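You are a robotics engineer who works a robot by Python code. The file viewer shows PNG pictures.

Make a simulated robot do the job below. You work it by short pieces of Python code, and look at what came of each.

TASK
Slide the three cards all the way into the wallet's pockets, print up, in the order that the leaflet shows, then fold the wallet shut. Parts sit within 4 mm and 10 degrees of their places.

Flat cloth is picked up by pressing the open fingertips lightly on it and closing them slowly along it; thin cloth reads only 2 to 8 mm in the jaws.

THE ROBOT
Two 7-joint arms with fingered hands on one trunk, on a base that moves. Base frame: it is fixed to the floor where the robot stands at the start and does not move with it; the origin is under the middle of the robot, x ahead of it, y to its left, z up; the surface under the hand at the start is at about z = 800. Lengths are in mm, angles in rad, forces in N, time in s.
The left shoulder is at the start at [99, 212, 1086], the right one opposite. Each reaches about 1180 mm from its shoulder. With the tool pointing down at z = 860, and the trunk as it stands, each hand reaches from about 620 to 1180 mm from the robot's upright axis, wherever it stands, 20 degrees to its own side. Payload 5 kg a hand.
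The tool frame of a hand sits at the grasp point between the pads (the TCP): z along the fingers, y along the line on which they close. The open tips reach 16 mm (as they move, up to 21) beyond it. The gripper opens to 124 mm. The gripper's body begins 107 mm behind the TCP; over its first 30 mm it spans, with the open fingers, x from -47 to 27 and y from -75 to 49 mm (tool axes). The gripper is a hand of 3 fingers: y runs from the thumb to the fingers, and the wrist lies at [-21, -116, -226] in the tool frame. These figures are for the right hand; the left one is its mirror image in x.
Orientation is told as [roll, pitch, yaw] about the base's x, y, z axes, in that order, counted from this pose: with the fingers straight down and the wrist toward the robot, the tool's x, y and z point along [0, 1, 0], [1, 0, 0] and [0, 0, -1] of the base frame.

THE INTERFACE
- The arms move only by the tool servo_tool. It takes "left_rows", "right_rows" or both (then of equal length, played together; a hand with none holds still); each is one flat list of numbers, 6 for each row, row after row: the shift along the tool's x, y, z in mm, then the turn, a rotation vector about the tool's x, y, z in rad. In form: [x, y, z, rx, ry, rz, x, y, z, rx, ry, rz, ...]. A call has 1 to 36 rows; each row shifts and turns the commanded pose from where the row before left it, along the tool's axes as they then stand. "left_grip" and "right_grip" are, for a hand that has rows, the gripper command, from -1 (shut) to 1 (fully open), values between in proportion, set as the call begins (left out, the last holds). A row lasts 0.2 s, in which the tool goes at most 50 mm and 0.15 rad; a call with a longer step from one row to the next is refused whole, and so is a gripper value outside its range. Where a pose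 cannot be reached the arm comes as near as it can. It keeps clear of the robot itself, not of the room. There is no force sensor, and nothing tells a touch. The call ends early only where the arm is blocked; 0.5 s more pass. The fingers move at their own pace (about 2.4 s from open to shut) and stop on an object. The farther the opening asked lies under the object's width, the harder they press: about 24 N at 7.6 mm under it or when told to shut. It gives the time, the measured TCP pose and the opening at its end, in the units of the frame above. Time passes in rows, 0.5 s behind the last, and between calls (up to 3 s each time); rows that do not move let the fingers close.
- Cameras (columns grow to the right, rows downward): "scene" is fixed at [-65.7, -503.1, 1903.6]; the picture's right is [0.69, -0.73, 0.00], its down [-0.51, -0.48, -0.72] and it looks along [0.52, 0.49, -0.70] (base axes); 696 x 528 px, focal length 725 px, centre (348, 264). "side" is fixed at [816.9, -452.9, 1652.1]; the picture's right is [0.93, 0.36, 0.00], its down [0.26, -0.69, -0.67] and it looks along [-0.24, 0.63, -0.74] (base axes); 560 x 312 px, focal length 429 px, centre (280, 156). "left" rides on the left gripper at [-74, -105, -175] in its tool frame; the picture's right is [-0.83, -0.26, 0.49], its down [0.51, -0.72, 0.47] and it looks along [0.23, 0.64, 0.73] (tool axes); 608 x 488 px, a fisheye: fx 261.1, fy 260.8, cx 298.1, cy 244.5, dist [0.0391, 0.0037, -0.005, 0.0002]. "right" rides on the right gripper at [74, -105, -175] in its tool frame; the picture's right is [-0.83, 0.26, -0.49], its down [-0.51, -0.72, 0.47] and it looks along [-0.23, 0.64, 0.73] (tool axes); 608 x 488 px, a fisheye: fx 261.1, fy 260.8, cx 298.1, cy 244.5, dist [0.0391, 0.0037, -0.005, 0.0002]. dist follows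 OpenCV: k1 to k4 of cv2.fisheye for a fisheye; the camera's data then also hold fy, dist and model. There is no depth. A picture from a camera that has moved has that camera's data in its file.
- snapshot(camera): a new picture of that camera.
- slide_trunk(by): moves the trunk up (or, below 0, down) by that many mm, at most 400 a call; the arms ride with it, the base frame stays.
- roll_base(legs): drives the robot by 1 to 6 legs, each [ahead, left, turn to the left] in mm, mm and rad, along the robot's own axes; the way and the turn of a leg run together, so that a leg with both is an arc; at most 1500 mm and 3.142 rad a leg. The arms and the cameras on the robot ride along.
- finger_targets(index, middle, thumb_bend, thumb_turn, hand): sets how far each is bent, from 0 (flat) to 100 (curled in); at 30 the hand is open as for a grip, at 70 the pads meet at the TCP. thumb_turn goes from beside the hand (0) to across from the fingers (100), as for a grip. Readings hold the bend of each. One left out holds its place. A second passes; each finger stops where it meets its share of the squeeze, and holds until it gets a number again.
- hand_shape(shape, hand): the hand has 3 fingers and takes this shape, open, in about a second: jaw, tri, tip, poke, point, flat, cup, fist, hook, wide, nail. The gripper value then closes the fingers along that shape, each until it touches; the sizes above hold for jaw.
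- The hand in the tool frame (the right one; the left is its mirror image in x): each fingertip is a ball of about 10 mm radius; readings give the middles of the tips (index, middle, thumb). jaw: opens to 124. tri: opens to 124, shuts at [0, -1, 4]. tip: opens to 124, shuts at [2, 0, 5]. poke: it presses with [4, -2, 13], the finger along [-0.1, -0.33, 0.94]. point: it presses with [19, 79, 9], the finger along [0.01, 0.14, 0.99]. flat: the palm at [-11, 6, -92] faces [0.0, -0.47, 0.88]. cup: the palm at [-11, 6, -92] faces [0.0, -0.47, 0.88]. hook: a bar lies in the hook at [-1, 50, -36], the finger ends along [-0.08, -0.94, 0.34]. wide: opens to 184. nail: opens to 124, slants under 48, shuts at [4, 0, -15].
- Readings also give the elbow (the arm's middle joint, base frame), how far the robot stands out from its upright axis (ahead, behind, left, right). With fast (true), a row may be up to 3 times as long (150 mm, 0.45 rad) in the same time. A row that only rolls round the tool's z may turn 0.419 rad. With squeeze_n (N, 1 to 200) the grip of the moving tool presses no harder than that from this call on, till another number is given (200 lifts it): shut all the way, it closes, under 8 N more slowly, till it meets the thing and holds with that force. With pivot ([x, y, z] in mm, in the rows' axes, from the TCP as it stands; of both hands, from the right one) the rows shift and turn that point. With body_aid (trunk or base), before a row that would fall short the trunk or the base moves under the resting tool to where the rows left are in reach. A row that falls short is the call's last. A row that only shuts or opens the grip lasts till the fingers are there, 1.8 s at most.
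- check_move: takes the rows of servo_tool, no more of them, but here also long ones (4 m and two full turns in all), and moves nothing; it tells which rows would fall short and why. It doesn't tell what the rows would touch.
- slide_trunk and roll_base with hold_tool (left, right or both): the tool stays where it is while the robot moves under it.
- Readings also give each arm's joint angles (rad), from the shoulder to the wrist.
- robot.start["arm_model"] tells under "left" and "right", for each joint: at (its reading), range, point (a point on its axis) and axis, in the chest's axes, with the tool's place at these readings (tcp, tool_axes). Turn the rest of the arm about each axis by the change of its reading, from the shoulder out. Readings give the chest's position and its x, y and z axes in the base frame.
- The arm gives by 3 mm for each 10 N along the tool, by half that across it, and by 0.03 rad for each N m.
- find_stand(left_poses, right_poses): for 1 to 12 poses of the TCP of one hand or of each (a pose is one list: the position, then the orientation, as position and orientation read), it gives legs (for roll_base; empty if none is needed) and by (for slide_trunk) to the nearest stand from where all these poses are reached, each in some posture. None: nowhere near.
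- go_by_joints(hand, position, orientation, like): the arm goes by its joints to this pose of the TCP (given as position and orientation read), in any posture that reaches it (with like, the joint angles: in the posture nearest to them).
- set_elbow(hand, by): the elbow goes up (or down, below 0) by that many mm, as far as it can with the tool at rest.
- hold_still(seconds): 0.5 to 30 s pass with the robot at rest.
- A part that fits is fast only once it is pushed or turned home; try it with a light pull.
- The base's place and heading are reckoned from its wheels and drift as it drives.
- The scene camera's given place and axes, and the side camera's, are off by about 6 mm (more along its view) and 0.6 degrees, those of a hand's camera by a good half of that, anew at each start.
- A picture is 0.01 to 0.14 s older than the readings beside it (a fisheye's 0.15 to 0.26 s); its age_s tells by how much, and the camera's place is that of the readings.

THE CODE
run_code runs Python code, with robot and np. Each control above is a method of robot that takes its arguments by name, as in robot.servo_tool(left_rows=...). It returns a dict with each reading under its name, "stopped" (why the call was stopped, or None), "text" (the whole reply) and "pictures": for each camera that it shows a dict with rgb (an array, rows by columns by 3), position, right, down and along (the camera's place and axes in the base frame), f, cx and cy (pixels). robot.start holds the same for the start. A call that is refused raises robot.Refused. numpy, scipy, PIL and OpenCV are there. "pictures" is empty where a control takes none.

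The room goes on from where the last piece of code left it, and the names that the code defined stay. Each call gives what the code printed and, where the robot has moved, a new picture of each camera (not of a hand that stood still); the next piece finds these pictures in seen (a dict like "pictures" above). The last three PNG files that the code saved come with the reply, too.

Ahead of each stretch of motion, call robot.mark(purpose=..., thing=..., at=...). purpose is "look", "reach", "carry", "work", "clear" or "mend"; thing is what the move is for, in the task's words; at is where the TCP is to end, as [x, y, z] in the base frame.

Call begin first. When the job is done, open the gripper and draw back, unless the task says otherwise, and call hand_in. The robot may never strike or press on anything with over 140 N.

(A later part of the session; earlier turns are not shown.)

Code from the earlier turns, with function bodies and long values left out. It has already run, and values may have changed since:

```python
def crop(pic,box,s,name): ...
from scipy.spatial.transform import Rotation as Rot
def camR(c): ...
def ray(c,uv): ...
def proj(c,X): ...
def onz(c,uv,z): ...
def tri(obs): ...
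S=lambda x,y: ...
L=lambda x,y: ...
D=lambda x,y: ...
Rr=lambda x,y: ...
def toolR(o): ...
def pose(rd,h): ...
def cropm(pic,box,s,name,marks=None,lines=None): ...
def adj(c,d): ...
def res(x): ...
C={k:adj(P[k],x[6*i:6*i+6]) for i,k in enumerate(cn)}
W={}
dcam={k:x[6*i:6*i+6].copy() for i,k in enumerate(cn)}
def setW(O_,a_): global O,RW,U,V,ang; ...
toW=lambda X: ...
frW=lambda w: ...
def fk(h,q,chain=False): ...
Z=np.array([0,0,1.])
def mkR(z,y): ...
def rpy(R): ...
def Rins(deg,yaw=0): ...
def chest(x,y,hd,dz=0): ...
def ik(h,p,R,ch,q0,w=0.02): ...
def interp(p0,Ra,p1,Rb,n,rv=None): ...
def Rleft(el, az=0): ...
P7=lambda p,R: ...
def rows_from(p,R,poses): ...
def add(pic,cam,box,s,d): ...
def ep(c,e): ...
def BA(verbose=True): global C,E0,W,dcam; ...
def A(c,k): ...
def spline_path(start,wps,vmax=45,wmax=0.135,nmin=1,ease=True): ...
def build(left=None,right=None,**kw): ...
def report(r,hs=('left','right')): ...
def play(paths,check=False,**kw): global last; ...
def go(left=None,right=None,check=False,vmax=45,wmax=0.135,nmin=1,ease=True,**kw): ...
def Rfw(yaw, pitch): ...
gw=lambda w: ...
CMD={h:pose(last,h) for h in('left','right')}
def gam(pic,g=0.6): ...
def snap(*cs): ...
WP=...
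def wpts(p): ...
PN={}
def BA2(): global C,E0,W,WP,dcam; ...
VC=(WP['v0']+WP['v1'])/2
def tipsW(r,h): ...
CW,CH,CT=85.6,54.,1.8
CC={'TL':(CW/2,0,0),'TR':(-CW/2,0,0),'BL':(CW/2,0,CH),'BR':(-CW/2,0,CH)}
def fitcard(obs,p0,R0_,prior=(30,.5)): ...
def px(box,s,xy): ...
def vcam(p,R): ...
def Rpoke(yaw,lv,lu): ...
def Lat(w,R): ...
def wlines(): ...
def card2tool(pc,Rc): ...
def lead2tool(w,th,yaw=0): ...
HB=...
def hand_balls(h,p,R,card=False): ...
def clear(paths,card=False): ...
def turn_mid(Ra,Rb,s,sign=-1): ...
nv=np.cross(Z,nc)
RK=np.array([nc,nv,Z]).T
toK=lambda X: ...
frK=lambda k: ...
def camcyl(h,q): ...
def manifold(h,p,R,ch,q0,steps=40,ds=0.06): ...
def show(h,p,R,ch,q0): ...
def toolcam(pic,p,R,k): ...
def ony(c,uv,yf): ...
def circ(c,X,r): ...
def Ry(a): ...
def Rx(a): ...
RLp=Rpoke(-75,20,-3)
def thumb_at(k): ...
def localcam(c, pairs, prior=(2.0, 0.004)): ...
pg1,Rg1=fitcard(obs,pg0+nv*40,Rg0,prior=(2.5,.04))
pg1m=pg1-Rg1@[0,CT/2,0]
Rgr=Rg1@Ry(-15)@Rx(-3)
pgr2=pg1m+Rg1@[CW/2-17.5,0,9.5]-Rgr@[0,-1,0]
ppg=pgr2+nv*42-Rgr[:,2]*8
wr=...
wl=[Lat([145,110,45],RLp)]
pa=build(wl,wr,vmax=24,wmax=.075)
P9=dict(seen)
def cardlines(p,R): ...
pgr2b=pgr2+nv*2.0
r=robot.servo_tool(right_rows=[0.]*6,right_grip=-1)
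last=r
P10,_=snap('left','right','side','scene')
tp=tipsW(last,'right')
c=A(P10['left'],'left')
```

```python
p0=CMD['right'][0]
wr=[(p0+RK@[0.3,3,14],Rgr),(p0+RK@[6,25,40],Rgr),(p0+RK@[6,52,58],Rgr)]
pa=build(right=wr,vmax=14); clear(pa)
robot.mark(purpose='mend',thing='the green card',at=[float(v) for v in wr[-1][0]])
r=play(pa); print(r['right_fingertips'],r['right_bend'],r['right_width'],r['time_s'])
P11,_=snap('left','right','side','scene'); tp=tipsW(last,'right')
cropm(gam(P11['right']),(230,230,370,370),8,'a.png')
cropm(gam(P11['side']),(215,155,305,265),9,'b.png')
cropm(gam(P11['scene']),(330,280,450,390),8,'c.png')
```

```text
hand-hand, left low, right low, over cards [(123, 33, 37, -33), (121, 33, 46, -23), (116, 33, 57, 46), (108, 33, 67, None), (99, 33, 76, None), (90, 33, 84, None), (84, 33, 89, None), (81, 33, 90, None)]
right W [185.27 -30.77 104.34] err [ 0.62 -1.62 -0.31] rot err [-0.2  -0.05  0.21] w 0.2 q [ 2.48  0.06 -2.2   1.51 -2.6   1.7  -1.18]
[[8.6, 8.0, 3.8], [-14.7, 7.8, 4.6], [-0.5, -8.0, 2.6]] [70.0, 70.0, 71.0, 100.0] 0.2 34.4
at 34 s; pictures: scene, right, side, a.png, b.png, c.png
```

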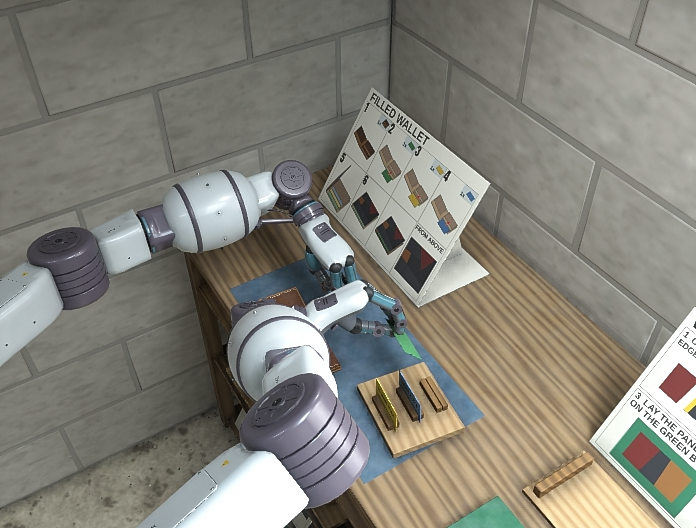

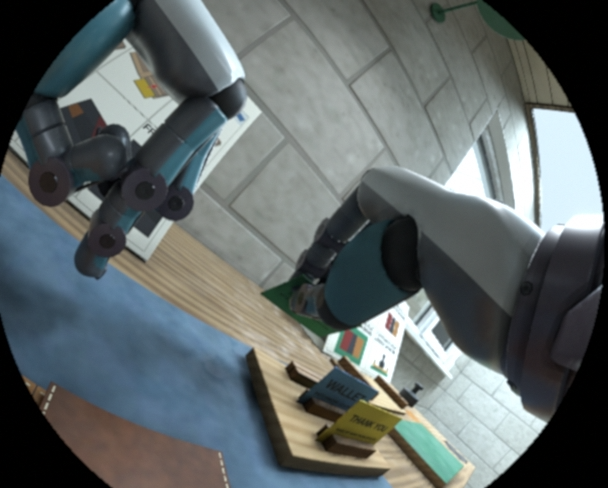

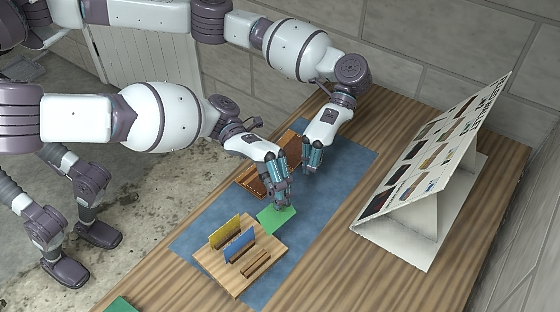

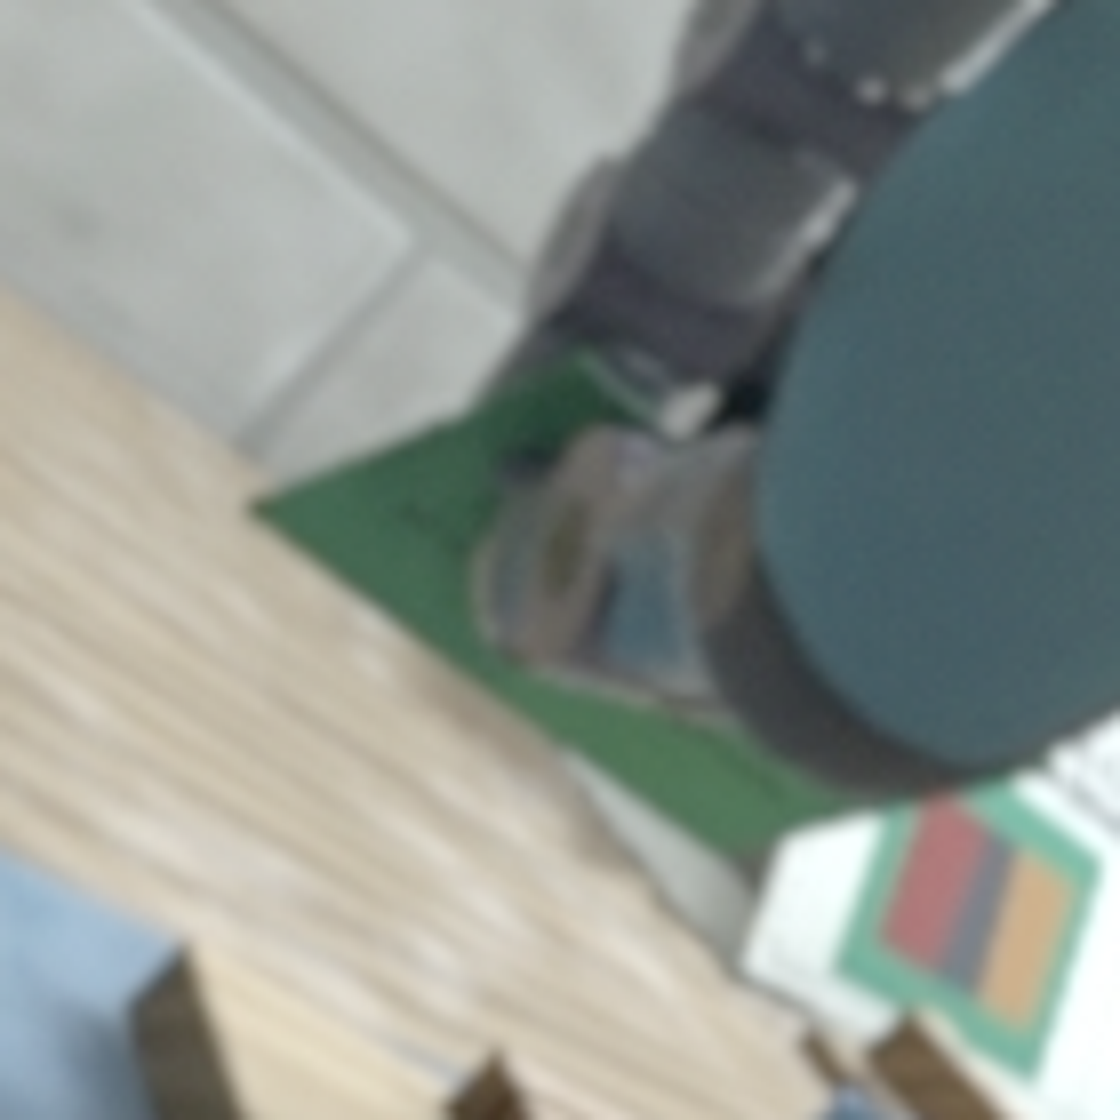

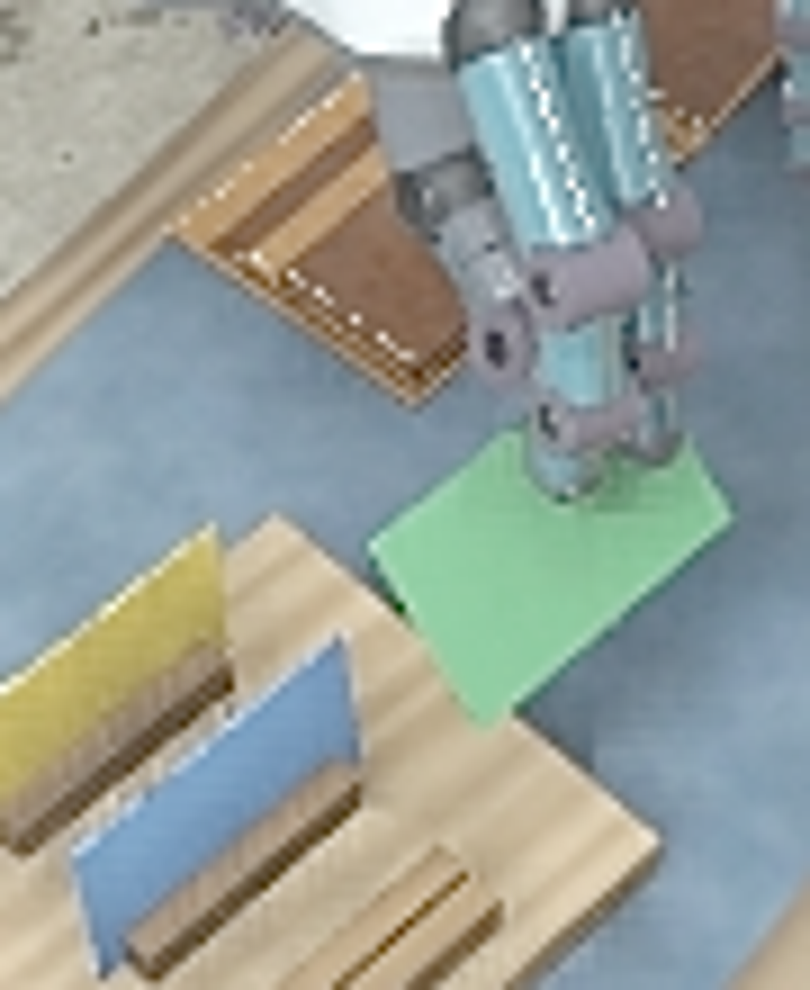

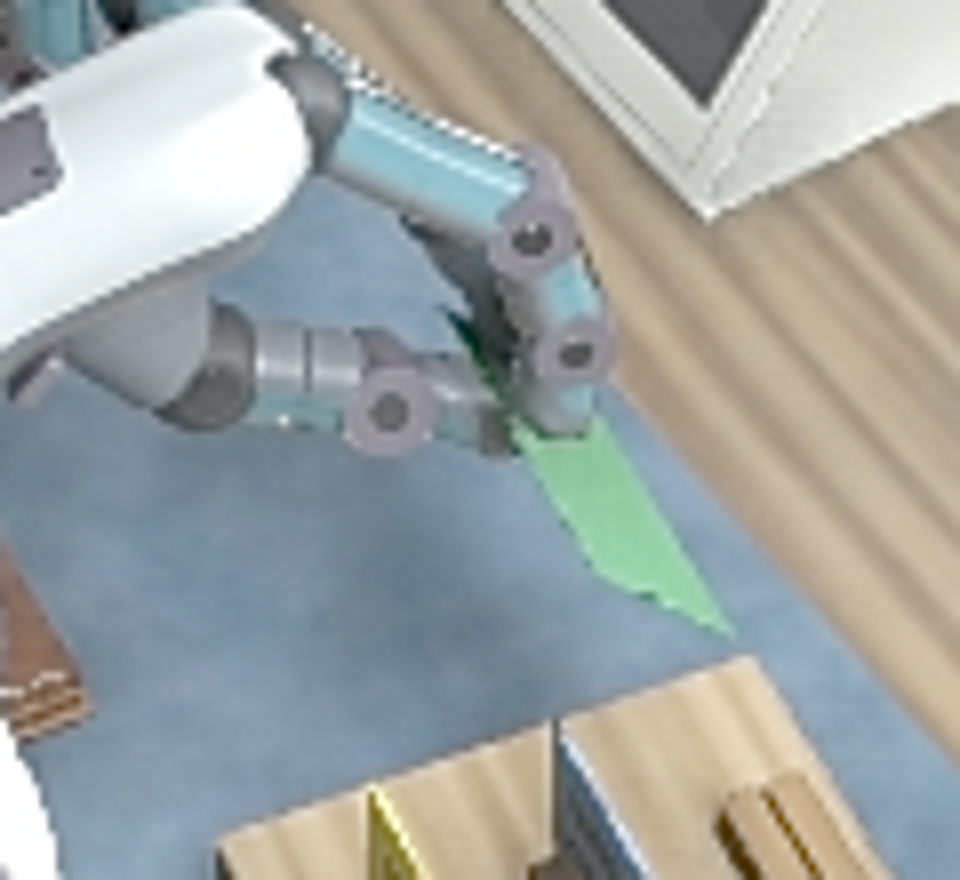

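```python
pT,RT=pose(last,'right'); cr=A(P11['right'],'right')
h=CT/2
obs=[(cr,(CW/2,-h,0),px((230,230),8,(578,352))),(cr,(CW/2,-h,CH),px((230,230),8,(247,511))),(cr,(-CW/2,-h,CH),px((230,230),8,(738,868)))]
obs+=[(C['side'],(x,h,z),px((215,155),9,v)) for (x,z),v in [((-CW/2,0),(368,546)),((-CW/2,CH),(484,730)),((CW/2,CH),(733,514))]]
obs+=[(C['scene'],(x,h,z),px((330,280),8,v)) for (x,z),v in [((-CW/2,0),(596,573)),((-CW/2,CH),(735,637)),((CW/2,0),(441,309))]]
pI0=Rgr.T@(pg1m-pgr2b); RI0=Rgr.T@Rg1
print('expected',pI0,np.degrees(Rot.from_matrix(RI0).as_rotvec()))
pc,Rc=fitcard(obs,pT+RT@pI0,RT@RI0); print('all',RT.T@(pc-pT),np.degrees(Rot.from_matrix(RT.T@Rc).as_rotvec()))
pc2,Rc2=fitcard(obs[:3],pT+RT@pI0,RT@RI0,prior=(2,.08)); print('right',RT.T@(pc2-pT),np.degrees(Rot.from_matrix(RT.T@Rc2).as_rotvec()))
pIH,RIH=RT.T@(pc-pT),RT.T@Rc
print('tips in card',(np.array(last['right_fingertips'])-pIH)@RIH)
def hand_balls(h,p,R,card=False):
    B=HB.copy()
    if h=='left': B[:,0]*=-1
    if card: B=np.r_[B,[np.r_[pIH+RIH@np.array(v),2] for v in CC.values()]]
    return p+B[:,:3]@R.T,B[:,3]
ppre,Rpre=lead2tool([5,VC,9],22)
Ra=CMD['right'][1]
def roll_mid(Ra,Rb,s):
    rv=Rot.from_matrix(Ra.T@Rb).as_rotvec()
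    if rv[2]<0: rv=rv*(1-2*np.pi/np.linalg.norm(rv))
    return Ra@Rot.from_rotvec(rv*s).as_matrix()
print(Rot.from_matrix(Ra.T@Rpre).as_rotvec())
w1=[(frW([130,-25,105]),roll_mid(Ra,Rpre,.3)),(frW([75,-12,98]),roll_mid(Ra,Rpre,.6))]
w2=[(frW([0,8,78]),roll_mid(Ra,Rpre,.85)),(ppre+[0,0,22]-U*6,roll_mid(Ra,Rpre,.97)),(ppre,Rpre)]
pa=build(right=w1+w2); clear(pa,True); play(pa,check=True)
```

```text
expected [-28.83  -0.9   -2.11] [ 2.98 15.    0.39]
res px [ 0.4  0.4 -0.1  0.  -0.8 -1.1 -0.2 -0.5 -0.9  0.4  0.   1.1 -0.3 -0.4 -0.3  0.3  0.2 -0.9]
all [-25.2    0.56  -5.24] [ 5.75 13.95  1.18]
res px [-0.1  0.1  0.3  0.  -0.2 -0. ]
right [-25.24   0.4   -4.99] [ 5.81 13.09  2.33]
tips in card [[30.87  8.05 16.18]
 [ 8.07  8.12 11.34]
 [21.81 -7.92 14.37]]
[0.84 0.4  2.94]
hand-hand, left low, right low, over cards [(83, 33, 69, -1), (85, 33, 64, -6), (86, 33, 57, -13), (86, 33, 51, -19), (83, 33, 45, None), (84, 33, 39, None), (89, 33, 34, None), (89, 33, 31, None), (89, 33, 28, None), (90, 33, 25, None), (91, 33, 23, None), (93, 33, 22, None), (96, 33, 22, None), (99, 33, 22, None), (104, 33, 23, None), (109, 33, 25, None), (109, 33, 27, None), (111, 33, 30, None), (115, 33, 32, None), (120, 33, 33, None), (127, 33, 35, None), (137, 33, 33, None), (144, 33, 21, None), (141, 33, 5, None), (138, 33, -6, None)]
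25 every row is in reach
right fingertips at the last pose, as now bent (base frame): [[444.0, 182.0, 820.0], [447.0, 205.0, 822.0], [451.0, 188.0, 836.0]]
at 34 s; pictures: scene, side
```

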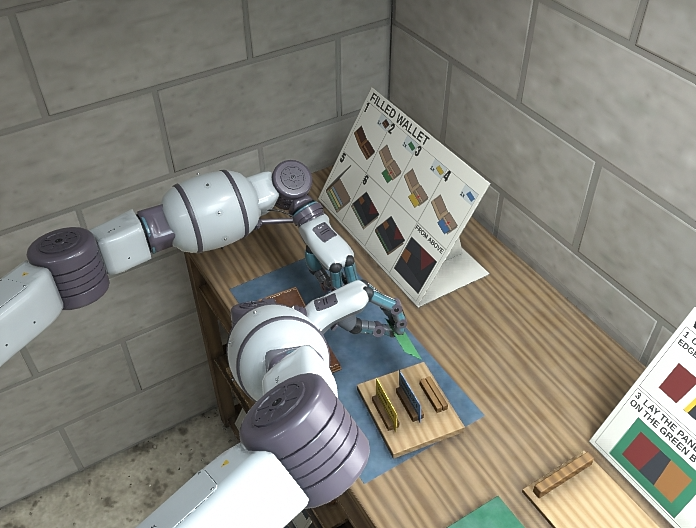

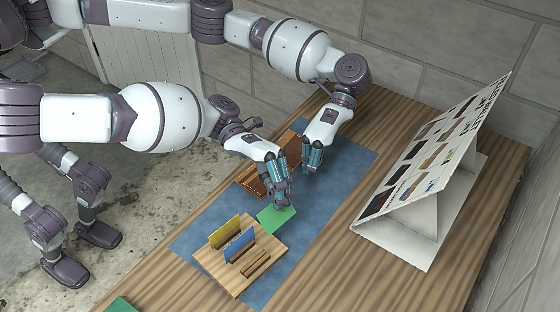

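```python
pmid,Rmid=lead2tool([26,VC-4,46],22)
wr=[(frW([168,-10,122]),roll_mid(Ra,Rmid,.1)),(frW([120,-12,118]),roll_mid(Ra,Rmid,.38)),(frW([60,-5,104]),roll_mid(Ra,Rmid,.7)),(pmid,Rmid)]
pa=build(right=wr,vmax=30,wmax=.13); clear(pa,True)
robot.mark(purpose='carry',thing='the green card',at=[float(v) for v in pmid])
r=play(pa); print(r['right_fingertips'],r['right_bend'],r['right_width'],r['time_s'],r['right_elbow'],camcyl('right',np.array(r['right_joint angles'])))
```

```text
hand-hand, left low, right low, over cards [(81, 33, 72, 2), (77, 33, 74, 4), (73, 33, 74, None), (68, 33, 68, None), (66, 33, 62, None), (70, 33, 56, None), (71, 33, 51, None), (74, 33, 47, None), (77, 33, 43, None), (79, 33, 40, None), (82, 33, 37, None), (85, 33, 36, None), (88, 33, 35, None), (92, 33, 34, None), (96, 33, 35, None), (100, 33, 36, None), (100, 33, 37, None), (98, 33, 39, None), (97, 33, 41, None), (98, 33, 43, None), (99, 33, 44, None), (101, 33, 45, None), (104, 33, 45, None), (109, 33, 39, None), (112, 33, 33, None), (114, 33, 31, None)]
right W [-12.57  23.6   63.64] err [0.68 0.28 0.56] rot err [-0.12 -0.19  0.14] w 0.2 q [ 2.23  0.27 -1.62  1.83 -2.01  1.45  1.63]
[[8.6, 8.0, 3.8], [-14.7, 7.8, 4.6], [-0.5, -8.0, 2.6]] [70.0, 70.0, 71.0, 100.0] 0.2 40.0 [233.9, -236.4, 1096.6] (90, 60)
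at 40 s; pictures: scene, right, side
```

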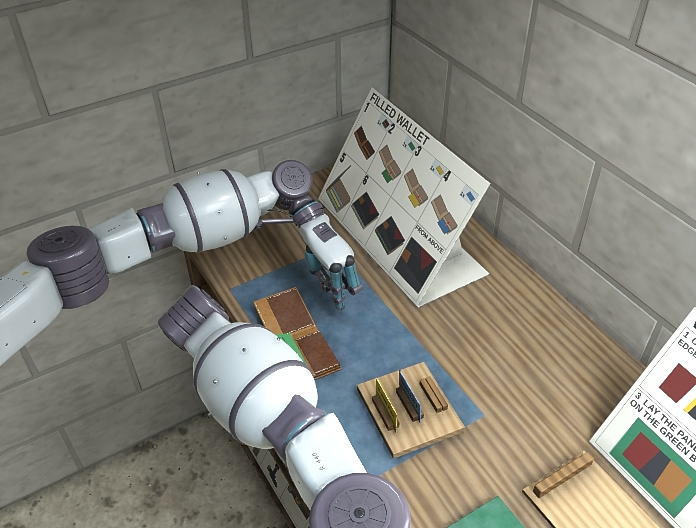

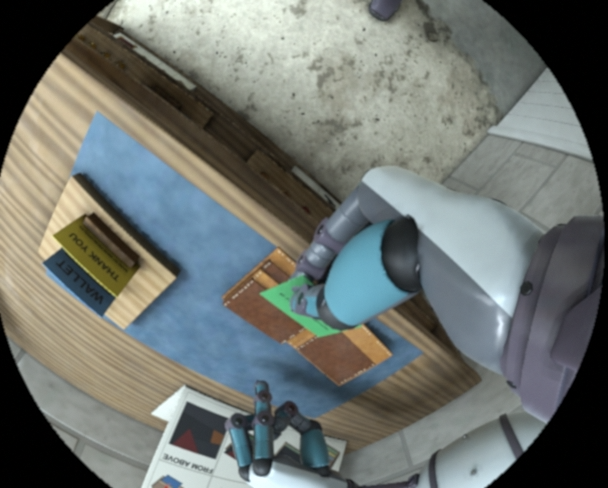

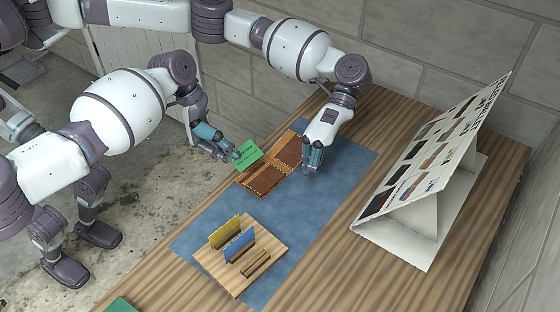

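```python
def lead2tool(w,th,yaw=0,roll=0):
    Rc=Rot.from_rotvec(-U*np.radians(roll)).as_matrix()@Rins(th,yaw); return card2tool(frW(w)-Rc@[0,CT/2,CH],Rc)
def cardW(p,R): return {k:toW(p+R@(pIH+RIH@(np.array(v)+[0,CT/2,0]))) for k,v in CC.items()}
ppre,Rpre=lead2tool([7,VC,6],24,roll=1.5); print(cardW(ppre,Rpre))
wr=[(ppre+[0,0,16]-U*2,Rpre),(ppre,Rpre)]
wl=[Lat([100,75,42],RLp),Lat([74,VC+1,24],RLp)]
pa=build(wl,wr,vmax=16); clear(pa,True)
robot.mark(purpose='carry',thing='the green card',at=[float(v) for v in ppre])
r=play(pa); print(r['right_fingertips'],r['right_elbow'],camcyl('right',np.array(r['right_joint angles'])),camcyl('left',np.array(r['left_joint angles'])))
print('left tip',toW(tipsW(r,'left')[0]),'right tips',toW(tipsW(r,'right')))
```

```text
{'TL': array([-42.33,   8.29,  29.08]), 'TR': array([-42.33,  93.86,  26.84]), 'BL': array([7.  , 7.71, 7.12]), 'BR': array([ 7.  , 93.28,  4.88])}
hand-hand, left low, right low, over cards [(112, 33, 30, None), (107, 33, 28, None), (100, 32, 25, None), (93, 32, 20, None), (86, 30, 15, None), (77, 27, 8, None), (68, 20, 2, None), (62, 15, -3, None), (59, 12, -5, None)]
left W [77.52 60.28 25.84] err [-0.94  3.66 -1.01] rot err [ 0.27 -0.22 -0.09] w 0.0 q [ 2.    0.72 -1.4   1.22  2.36 -1.17 -1.26]
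right W [-31.53  27.47  25.14] err [ 0.11 -0.33  0.1 ] rot err [-0.04  0.33  0.19] w 0.2 q [ 2.18  0.25 -1.64  1.83 -2.02  1.46  1.66]
[[8.6, 8.0, 3.8], [-14.7, 7.8, 4.6], [-0.5, -8.0, 2.6]] [233.9, -224.4, 1073.0] (91, 59) (72, 81)
left tip [73.07 55.18 22.95] right tips [[-30.38  19.53  15.76]
 [-34.89  42.36  17.07]
 [-25.48  29.02  30.8 ]]
at 42 s; pictures: scene, right, left, side
```

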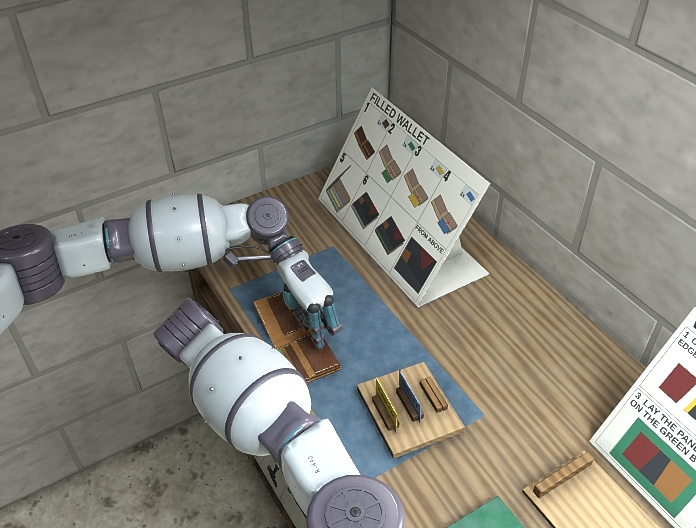

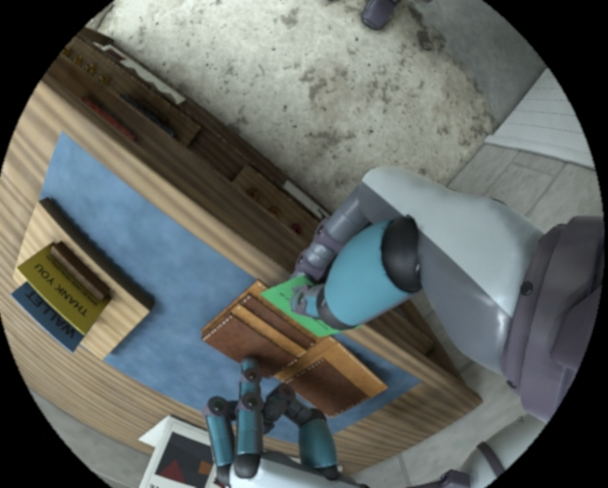

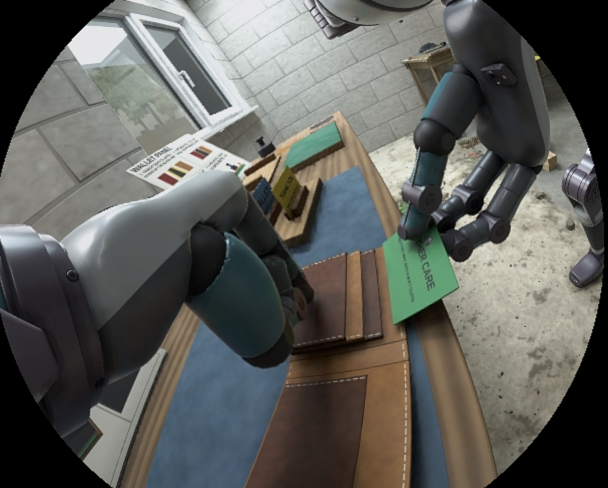

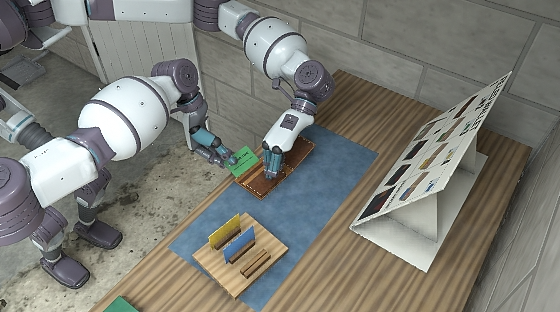

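```python
P12=dict(seen)
cropm(gam(P12['left']),(325,225,470,365),9,'a.png')
cropm(gam(P12['right'],.8),(195,265,355,405),8,'b.png')
```

```text
at 42 s; pictures: a.png, b.png
```

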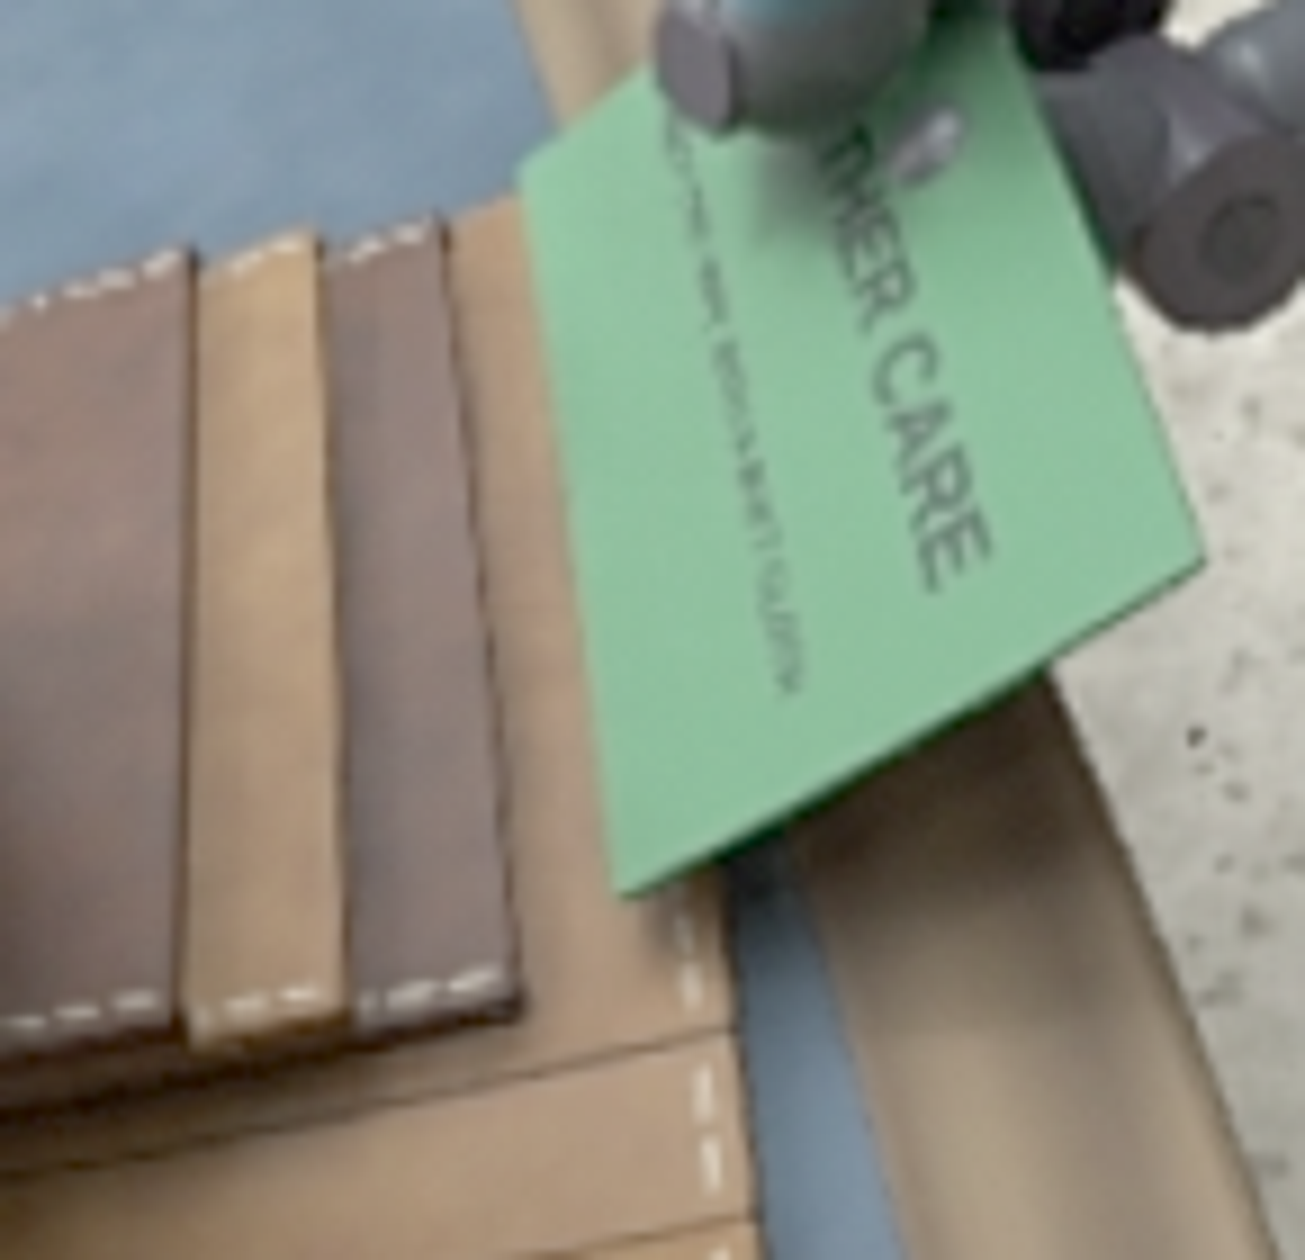

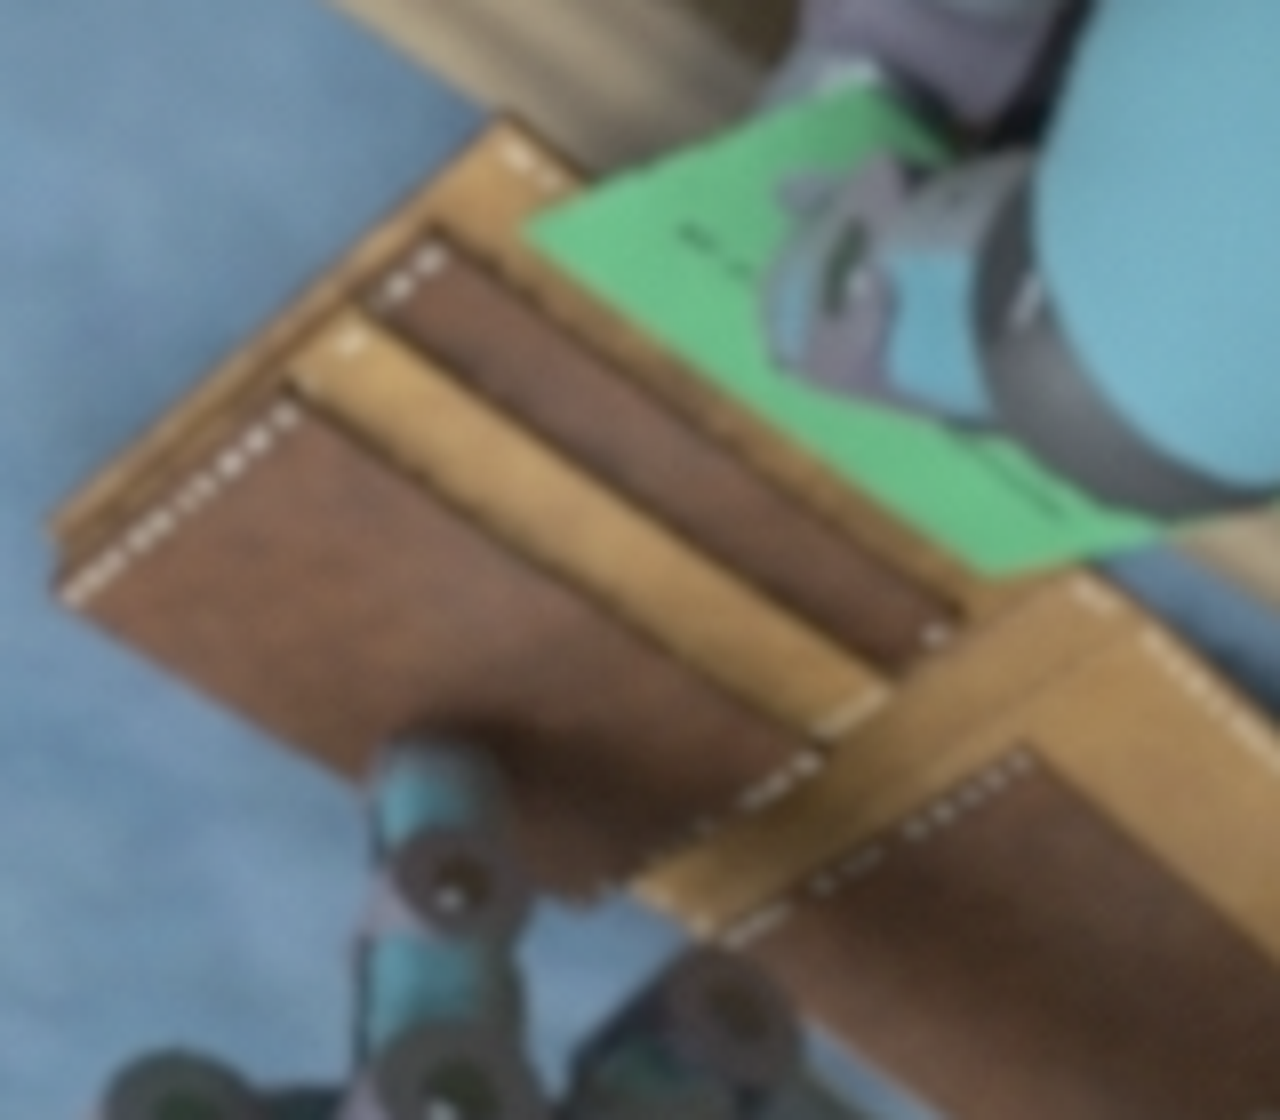

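```python
bl,br=(325,225),(195,265)
wl_pts={'top pocket near R':(190,240),'mid pocket near R':(316,226),'low pocket near R':(438,209),'top pocket near L':(172,1016),'mid pocket near L':(342,1009),'low pocket near L':(511,992),'sp L out':(523,1018),'hinge1 near':(730,1030),'hinge2 near':(753,1220)}
wr_pts={'base near R':(503,114),'base far R':(43,526),'top pocket far R':(52,598),'top pocket near R':(290,393),'mid pocket near R':(355,315),'low pocket near R':(430,237),'top pocket near L':(826,757),'mid pocket near L':(897,688),'low pocket near L':(960,620),'hinge1 near':(1070,568),'top pocket far L':(585,908)}
add(P12['left'],'left',bl,9,wl_pts); add(P12['right'],'right',br,8,wr_pts)
BA2()
setW([WP['x'],WP['y'],WP['z']],np.radians(WP['a'])); VC=(WP['v0']+WP['v1'])/2
def AP(pic,k): return adj(pic,dcam[k]+PN.get(id(pic),0))
cl=localcam(AP(P12['left'],'left'),[(W[k],px(bl,9,v)) for k,v in wl_pts.items()],prior=(1,.003))
cr=localcam(AP(P12['right'],'right'),[(W[k],px(br,8,v)) for k,v in wr_pts.items()],prior=(1,.003))
CT=1.5; h=CT/2
obs=[(cl,(x,-h,z),px(bl,9,v)) for (x,z),v in [((CW/2,CH),(516,167)),((-CW/2,CH),(613,891)),((-CW/2,0),(1208,556))]]
obs+=[(cr,(x,-h,z),px(br,8,v)) for (x,z),v in [((CW/2,CH),(517,229)),((-CW/2,CH),(988,582)),((CW/2,0),(870,76))]]
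print('BL',toW(tri([(obs[0][0],obs[0][2]),(obs[3][0],obs[3][2])])[0]),'BR',toW(tri([(obs[1][0],obs[1][2]),(obs[4][0],obs[4][2])])[0]))
pT,RT=pose(last,'right')
pc,Rc=fitcard(obs,pT+RT@pIH,RT@RIH)
print({k:toW(pc+Rc@(np.array(v)+[0,h,0])) for k,v in CC.items()})
print('in hand',RT.T@(pc-pT),np.degrees(Rot.from_matrix(RT.T@Rc).as_rotvec()))
print('by CMD',cardW(*CMD['right']))
```

```text
scene [ 2.56 -6.18 -1.63] [ 0.58 -0.74  0.06]
side [ 0.84  1.55 -9.28] [0.08 0.13 0.29]
left [-1.95  2.08 -1.26] [ 0.12 -0.09  0.06]
right [-2.11  4.33 -2.85] [-0.1  -0.61  0.19]
drift [5.11 1.74 0.04] [0.   0.01 0.11]
{'x': (467.92, 0.75), 'y': (152.24, 0.56), 'z': (803.76, 1.29), 'a': (-19.95, 0.16), 'D': (94.95, 0.48), 'H1': (103.63, 0.49), 'H2': (119.21, 0.5), 'v0': (3.44, 0.32), 'v1': (97.81, 0.42), 'u1': (15.92, 0.23), 'du': (12.65, 0.15), 'u4': (92.61, 0.44), 'h': (3.87, 0.11), 'sw': (1.82, 0.36), 'FL': (104.1, 0.53), 'fa': (12.83, 0.52)}
scene 0 rms 0.4 [0. 0. 0.] [('hinge1 near', [-0.2, 1.5])]
left 0 rms 0.25 [ 0.21 -0.06 -0.02] []
side 0 rms 0.41 [0. 0. 0.] [('leaf BR', [0.1, 1.2])]
right 0 rms 0.3 [-0.16 -0.08 -0.07] []
left 1 rms 0.33 [ 0.03  1.29 -2.82] []
right 1 rms 0.39 [ 0.75  0.24 -1.81] []
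left 1 rms 0.47 [-0.1   0.17 -0.14] [('sp R in', [2.0, -0.1]), ('sp L out', [1.5, -0.4])]
right 1 rms 0.29 [-0.06  0.11  0.32] []
left 1 rms 0.23 [-0.2  -0.02  0.2 ] []
right 1 rms 0.42 [ 0.09  0.06 -0.15] []
nudge [-0.13 -0.15 -0.1 ] [-0.03 -0.03  0.01] res [ 0.  -0.1 -0.3  0.  -0.   0.4  0.  -0.2 -0.2 -0.4 -0.   0.2  0.3 -0.1  0.1  0.4  0.  -0. ]
nudge [-0.27  0.1   0.35] [ 0.01 -0.03  0.01] res [-0.   0.9 -0.3  0.2 -0.1 -0.5 -0.3  0.   0.5  0.1  0.2 -0.1  0.5 -0.5 -0.3  0.   0.1  0.2  0.3 -0.9 -0.8  0.2]
BL [5.26 7.5  9.09] BR [ 6.64 92.42  6.37]
res px [ 0.8 -0.5 -0.7  0.7  0.6 -0.1 -0.  -0.2 -0.   0.1 -0.7  0.2]
{'TL': array([-45.32,   9.4 ,  29.53]), 'TR': array([-42.95,  94.91,  26.38]), 'BL': array([4.11, 7.23, 7.89]), 'BR': array([ 6.48, 92.74,  4.75])}
in hand [-27.41   1.96  -6.41] [ 6.39 15.84  1.42]
by CMD {'TL': array([-41.99,   7.93,  29.42]), 'TR': array([-42.04,  93.5 ,  27.18]), 'BL': array([7.35, 7.39, 7.46]), 'BR': array([ 7.29, 92.96,  5.22])}
at 42 s; pictures: none, as the robot has not moved
```

```python
# card pose relative to the commanded tool pose
pcm=pc+U*0.3; Rcm=Rot.from_euler('z',0.25,degrees=True).as_matrix()@Rc
pIH,RIH=CMD['right'][1].T@(pcm-CMD['right'][0]),CMD['right'][1].T@Rcm
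print(cardW(*CMD['right']))
wr=[lead2tool([8,VC,2],24,roll=1.2),lead2tool([11,VC,-1.0],24,roll=1.2),lead2tool([18.3,VC,-1.2],24,roll=1.2)]
pl0=CMD['left'][0]
wl=[(pl0-Z*4.2,RLp)]
pa=build(right=wr,vmax=2.5)
n=len(pa['right']); pa['left']=[(pl0-Z*4.2*min(1,(i+1)/3),RLp) for i in range(n)]
robot.mark(purpose='work',thing='the green card',at=[float(v) for v in wr[-1][0]])
r=play(pa); print(r['right_fingertips'],r['left_fingertips'])
print('left tip',toW(tipsW(r,'left')[0]),'right tips',toW(tipsW(r,'right')))
P13,_=snap('left','right')
cropm(gam(P13['left']),(325,225,470,365),9,'a.png')
cropm(gam(P13['right'],.8),(205,245,365,385),8,'b.png')
```

```text
{'TL': array([-44.83,   9.39,  29.53]), 'TR': array([-42.83,  94.91,  26.38]), 'BL': array([4.6 , 7.44, 7.89]), 'BR': array([ 6.6 , 92.96,  4.75])}
right W [-17.9   26.97  16.34] err [ 0.11  0.24 -1.23] rot err [-0.35 -0.01 -0.1 ] w 0.2 q [ 2.17  0.27 -1.65  1.81 -2.03  1.42  1.61]
left W [79.23 58.61 24.24] err [0.52 2.28 1.39] rot err [ 0.21 -0.24 -0.09] w 0.0 q [ 1.99  0.72 -1.4   1.22  2.36 -1.17 -1.27]
[[8.6, 8.0, 3.8], [-14.7, 7.8, 4.6], [-0.5, -8.0, 2.6]] [[-5.5, 2.5, 4.2], [12.6, -4.5, -55.9], [-9.2, -3.9, -51.2]]
left tip [74.78 53.51 21.36] right tips [[-16.6   19.15   6.88]
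 [-21.55  41.88   8.44]
 [-11.88  28.56  22.02]]
at 44 s; pictures: scene, right, left, side, a.png, b.png
```

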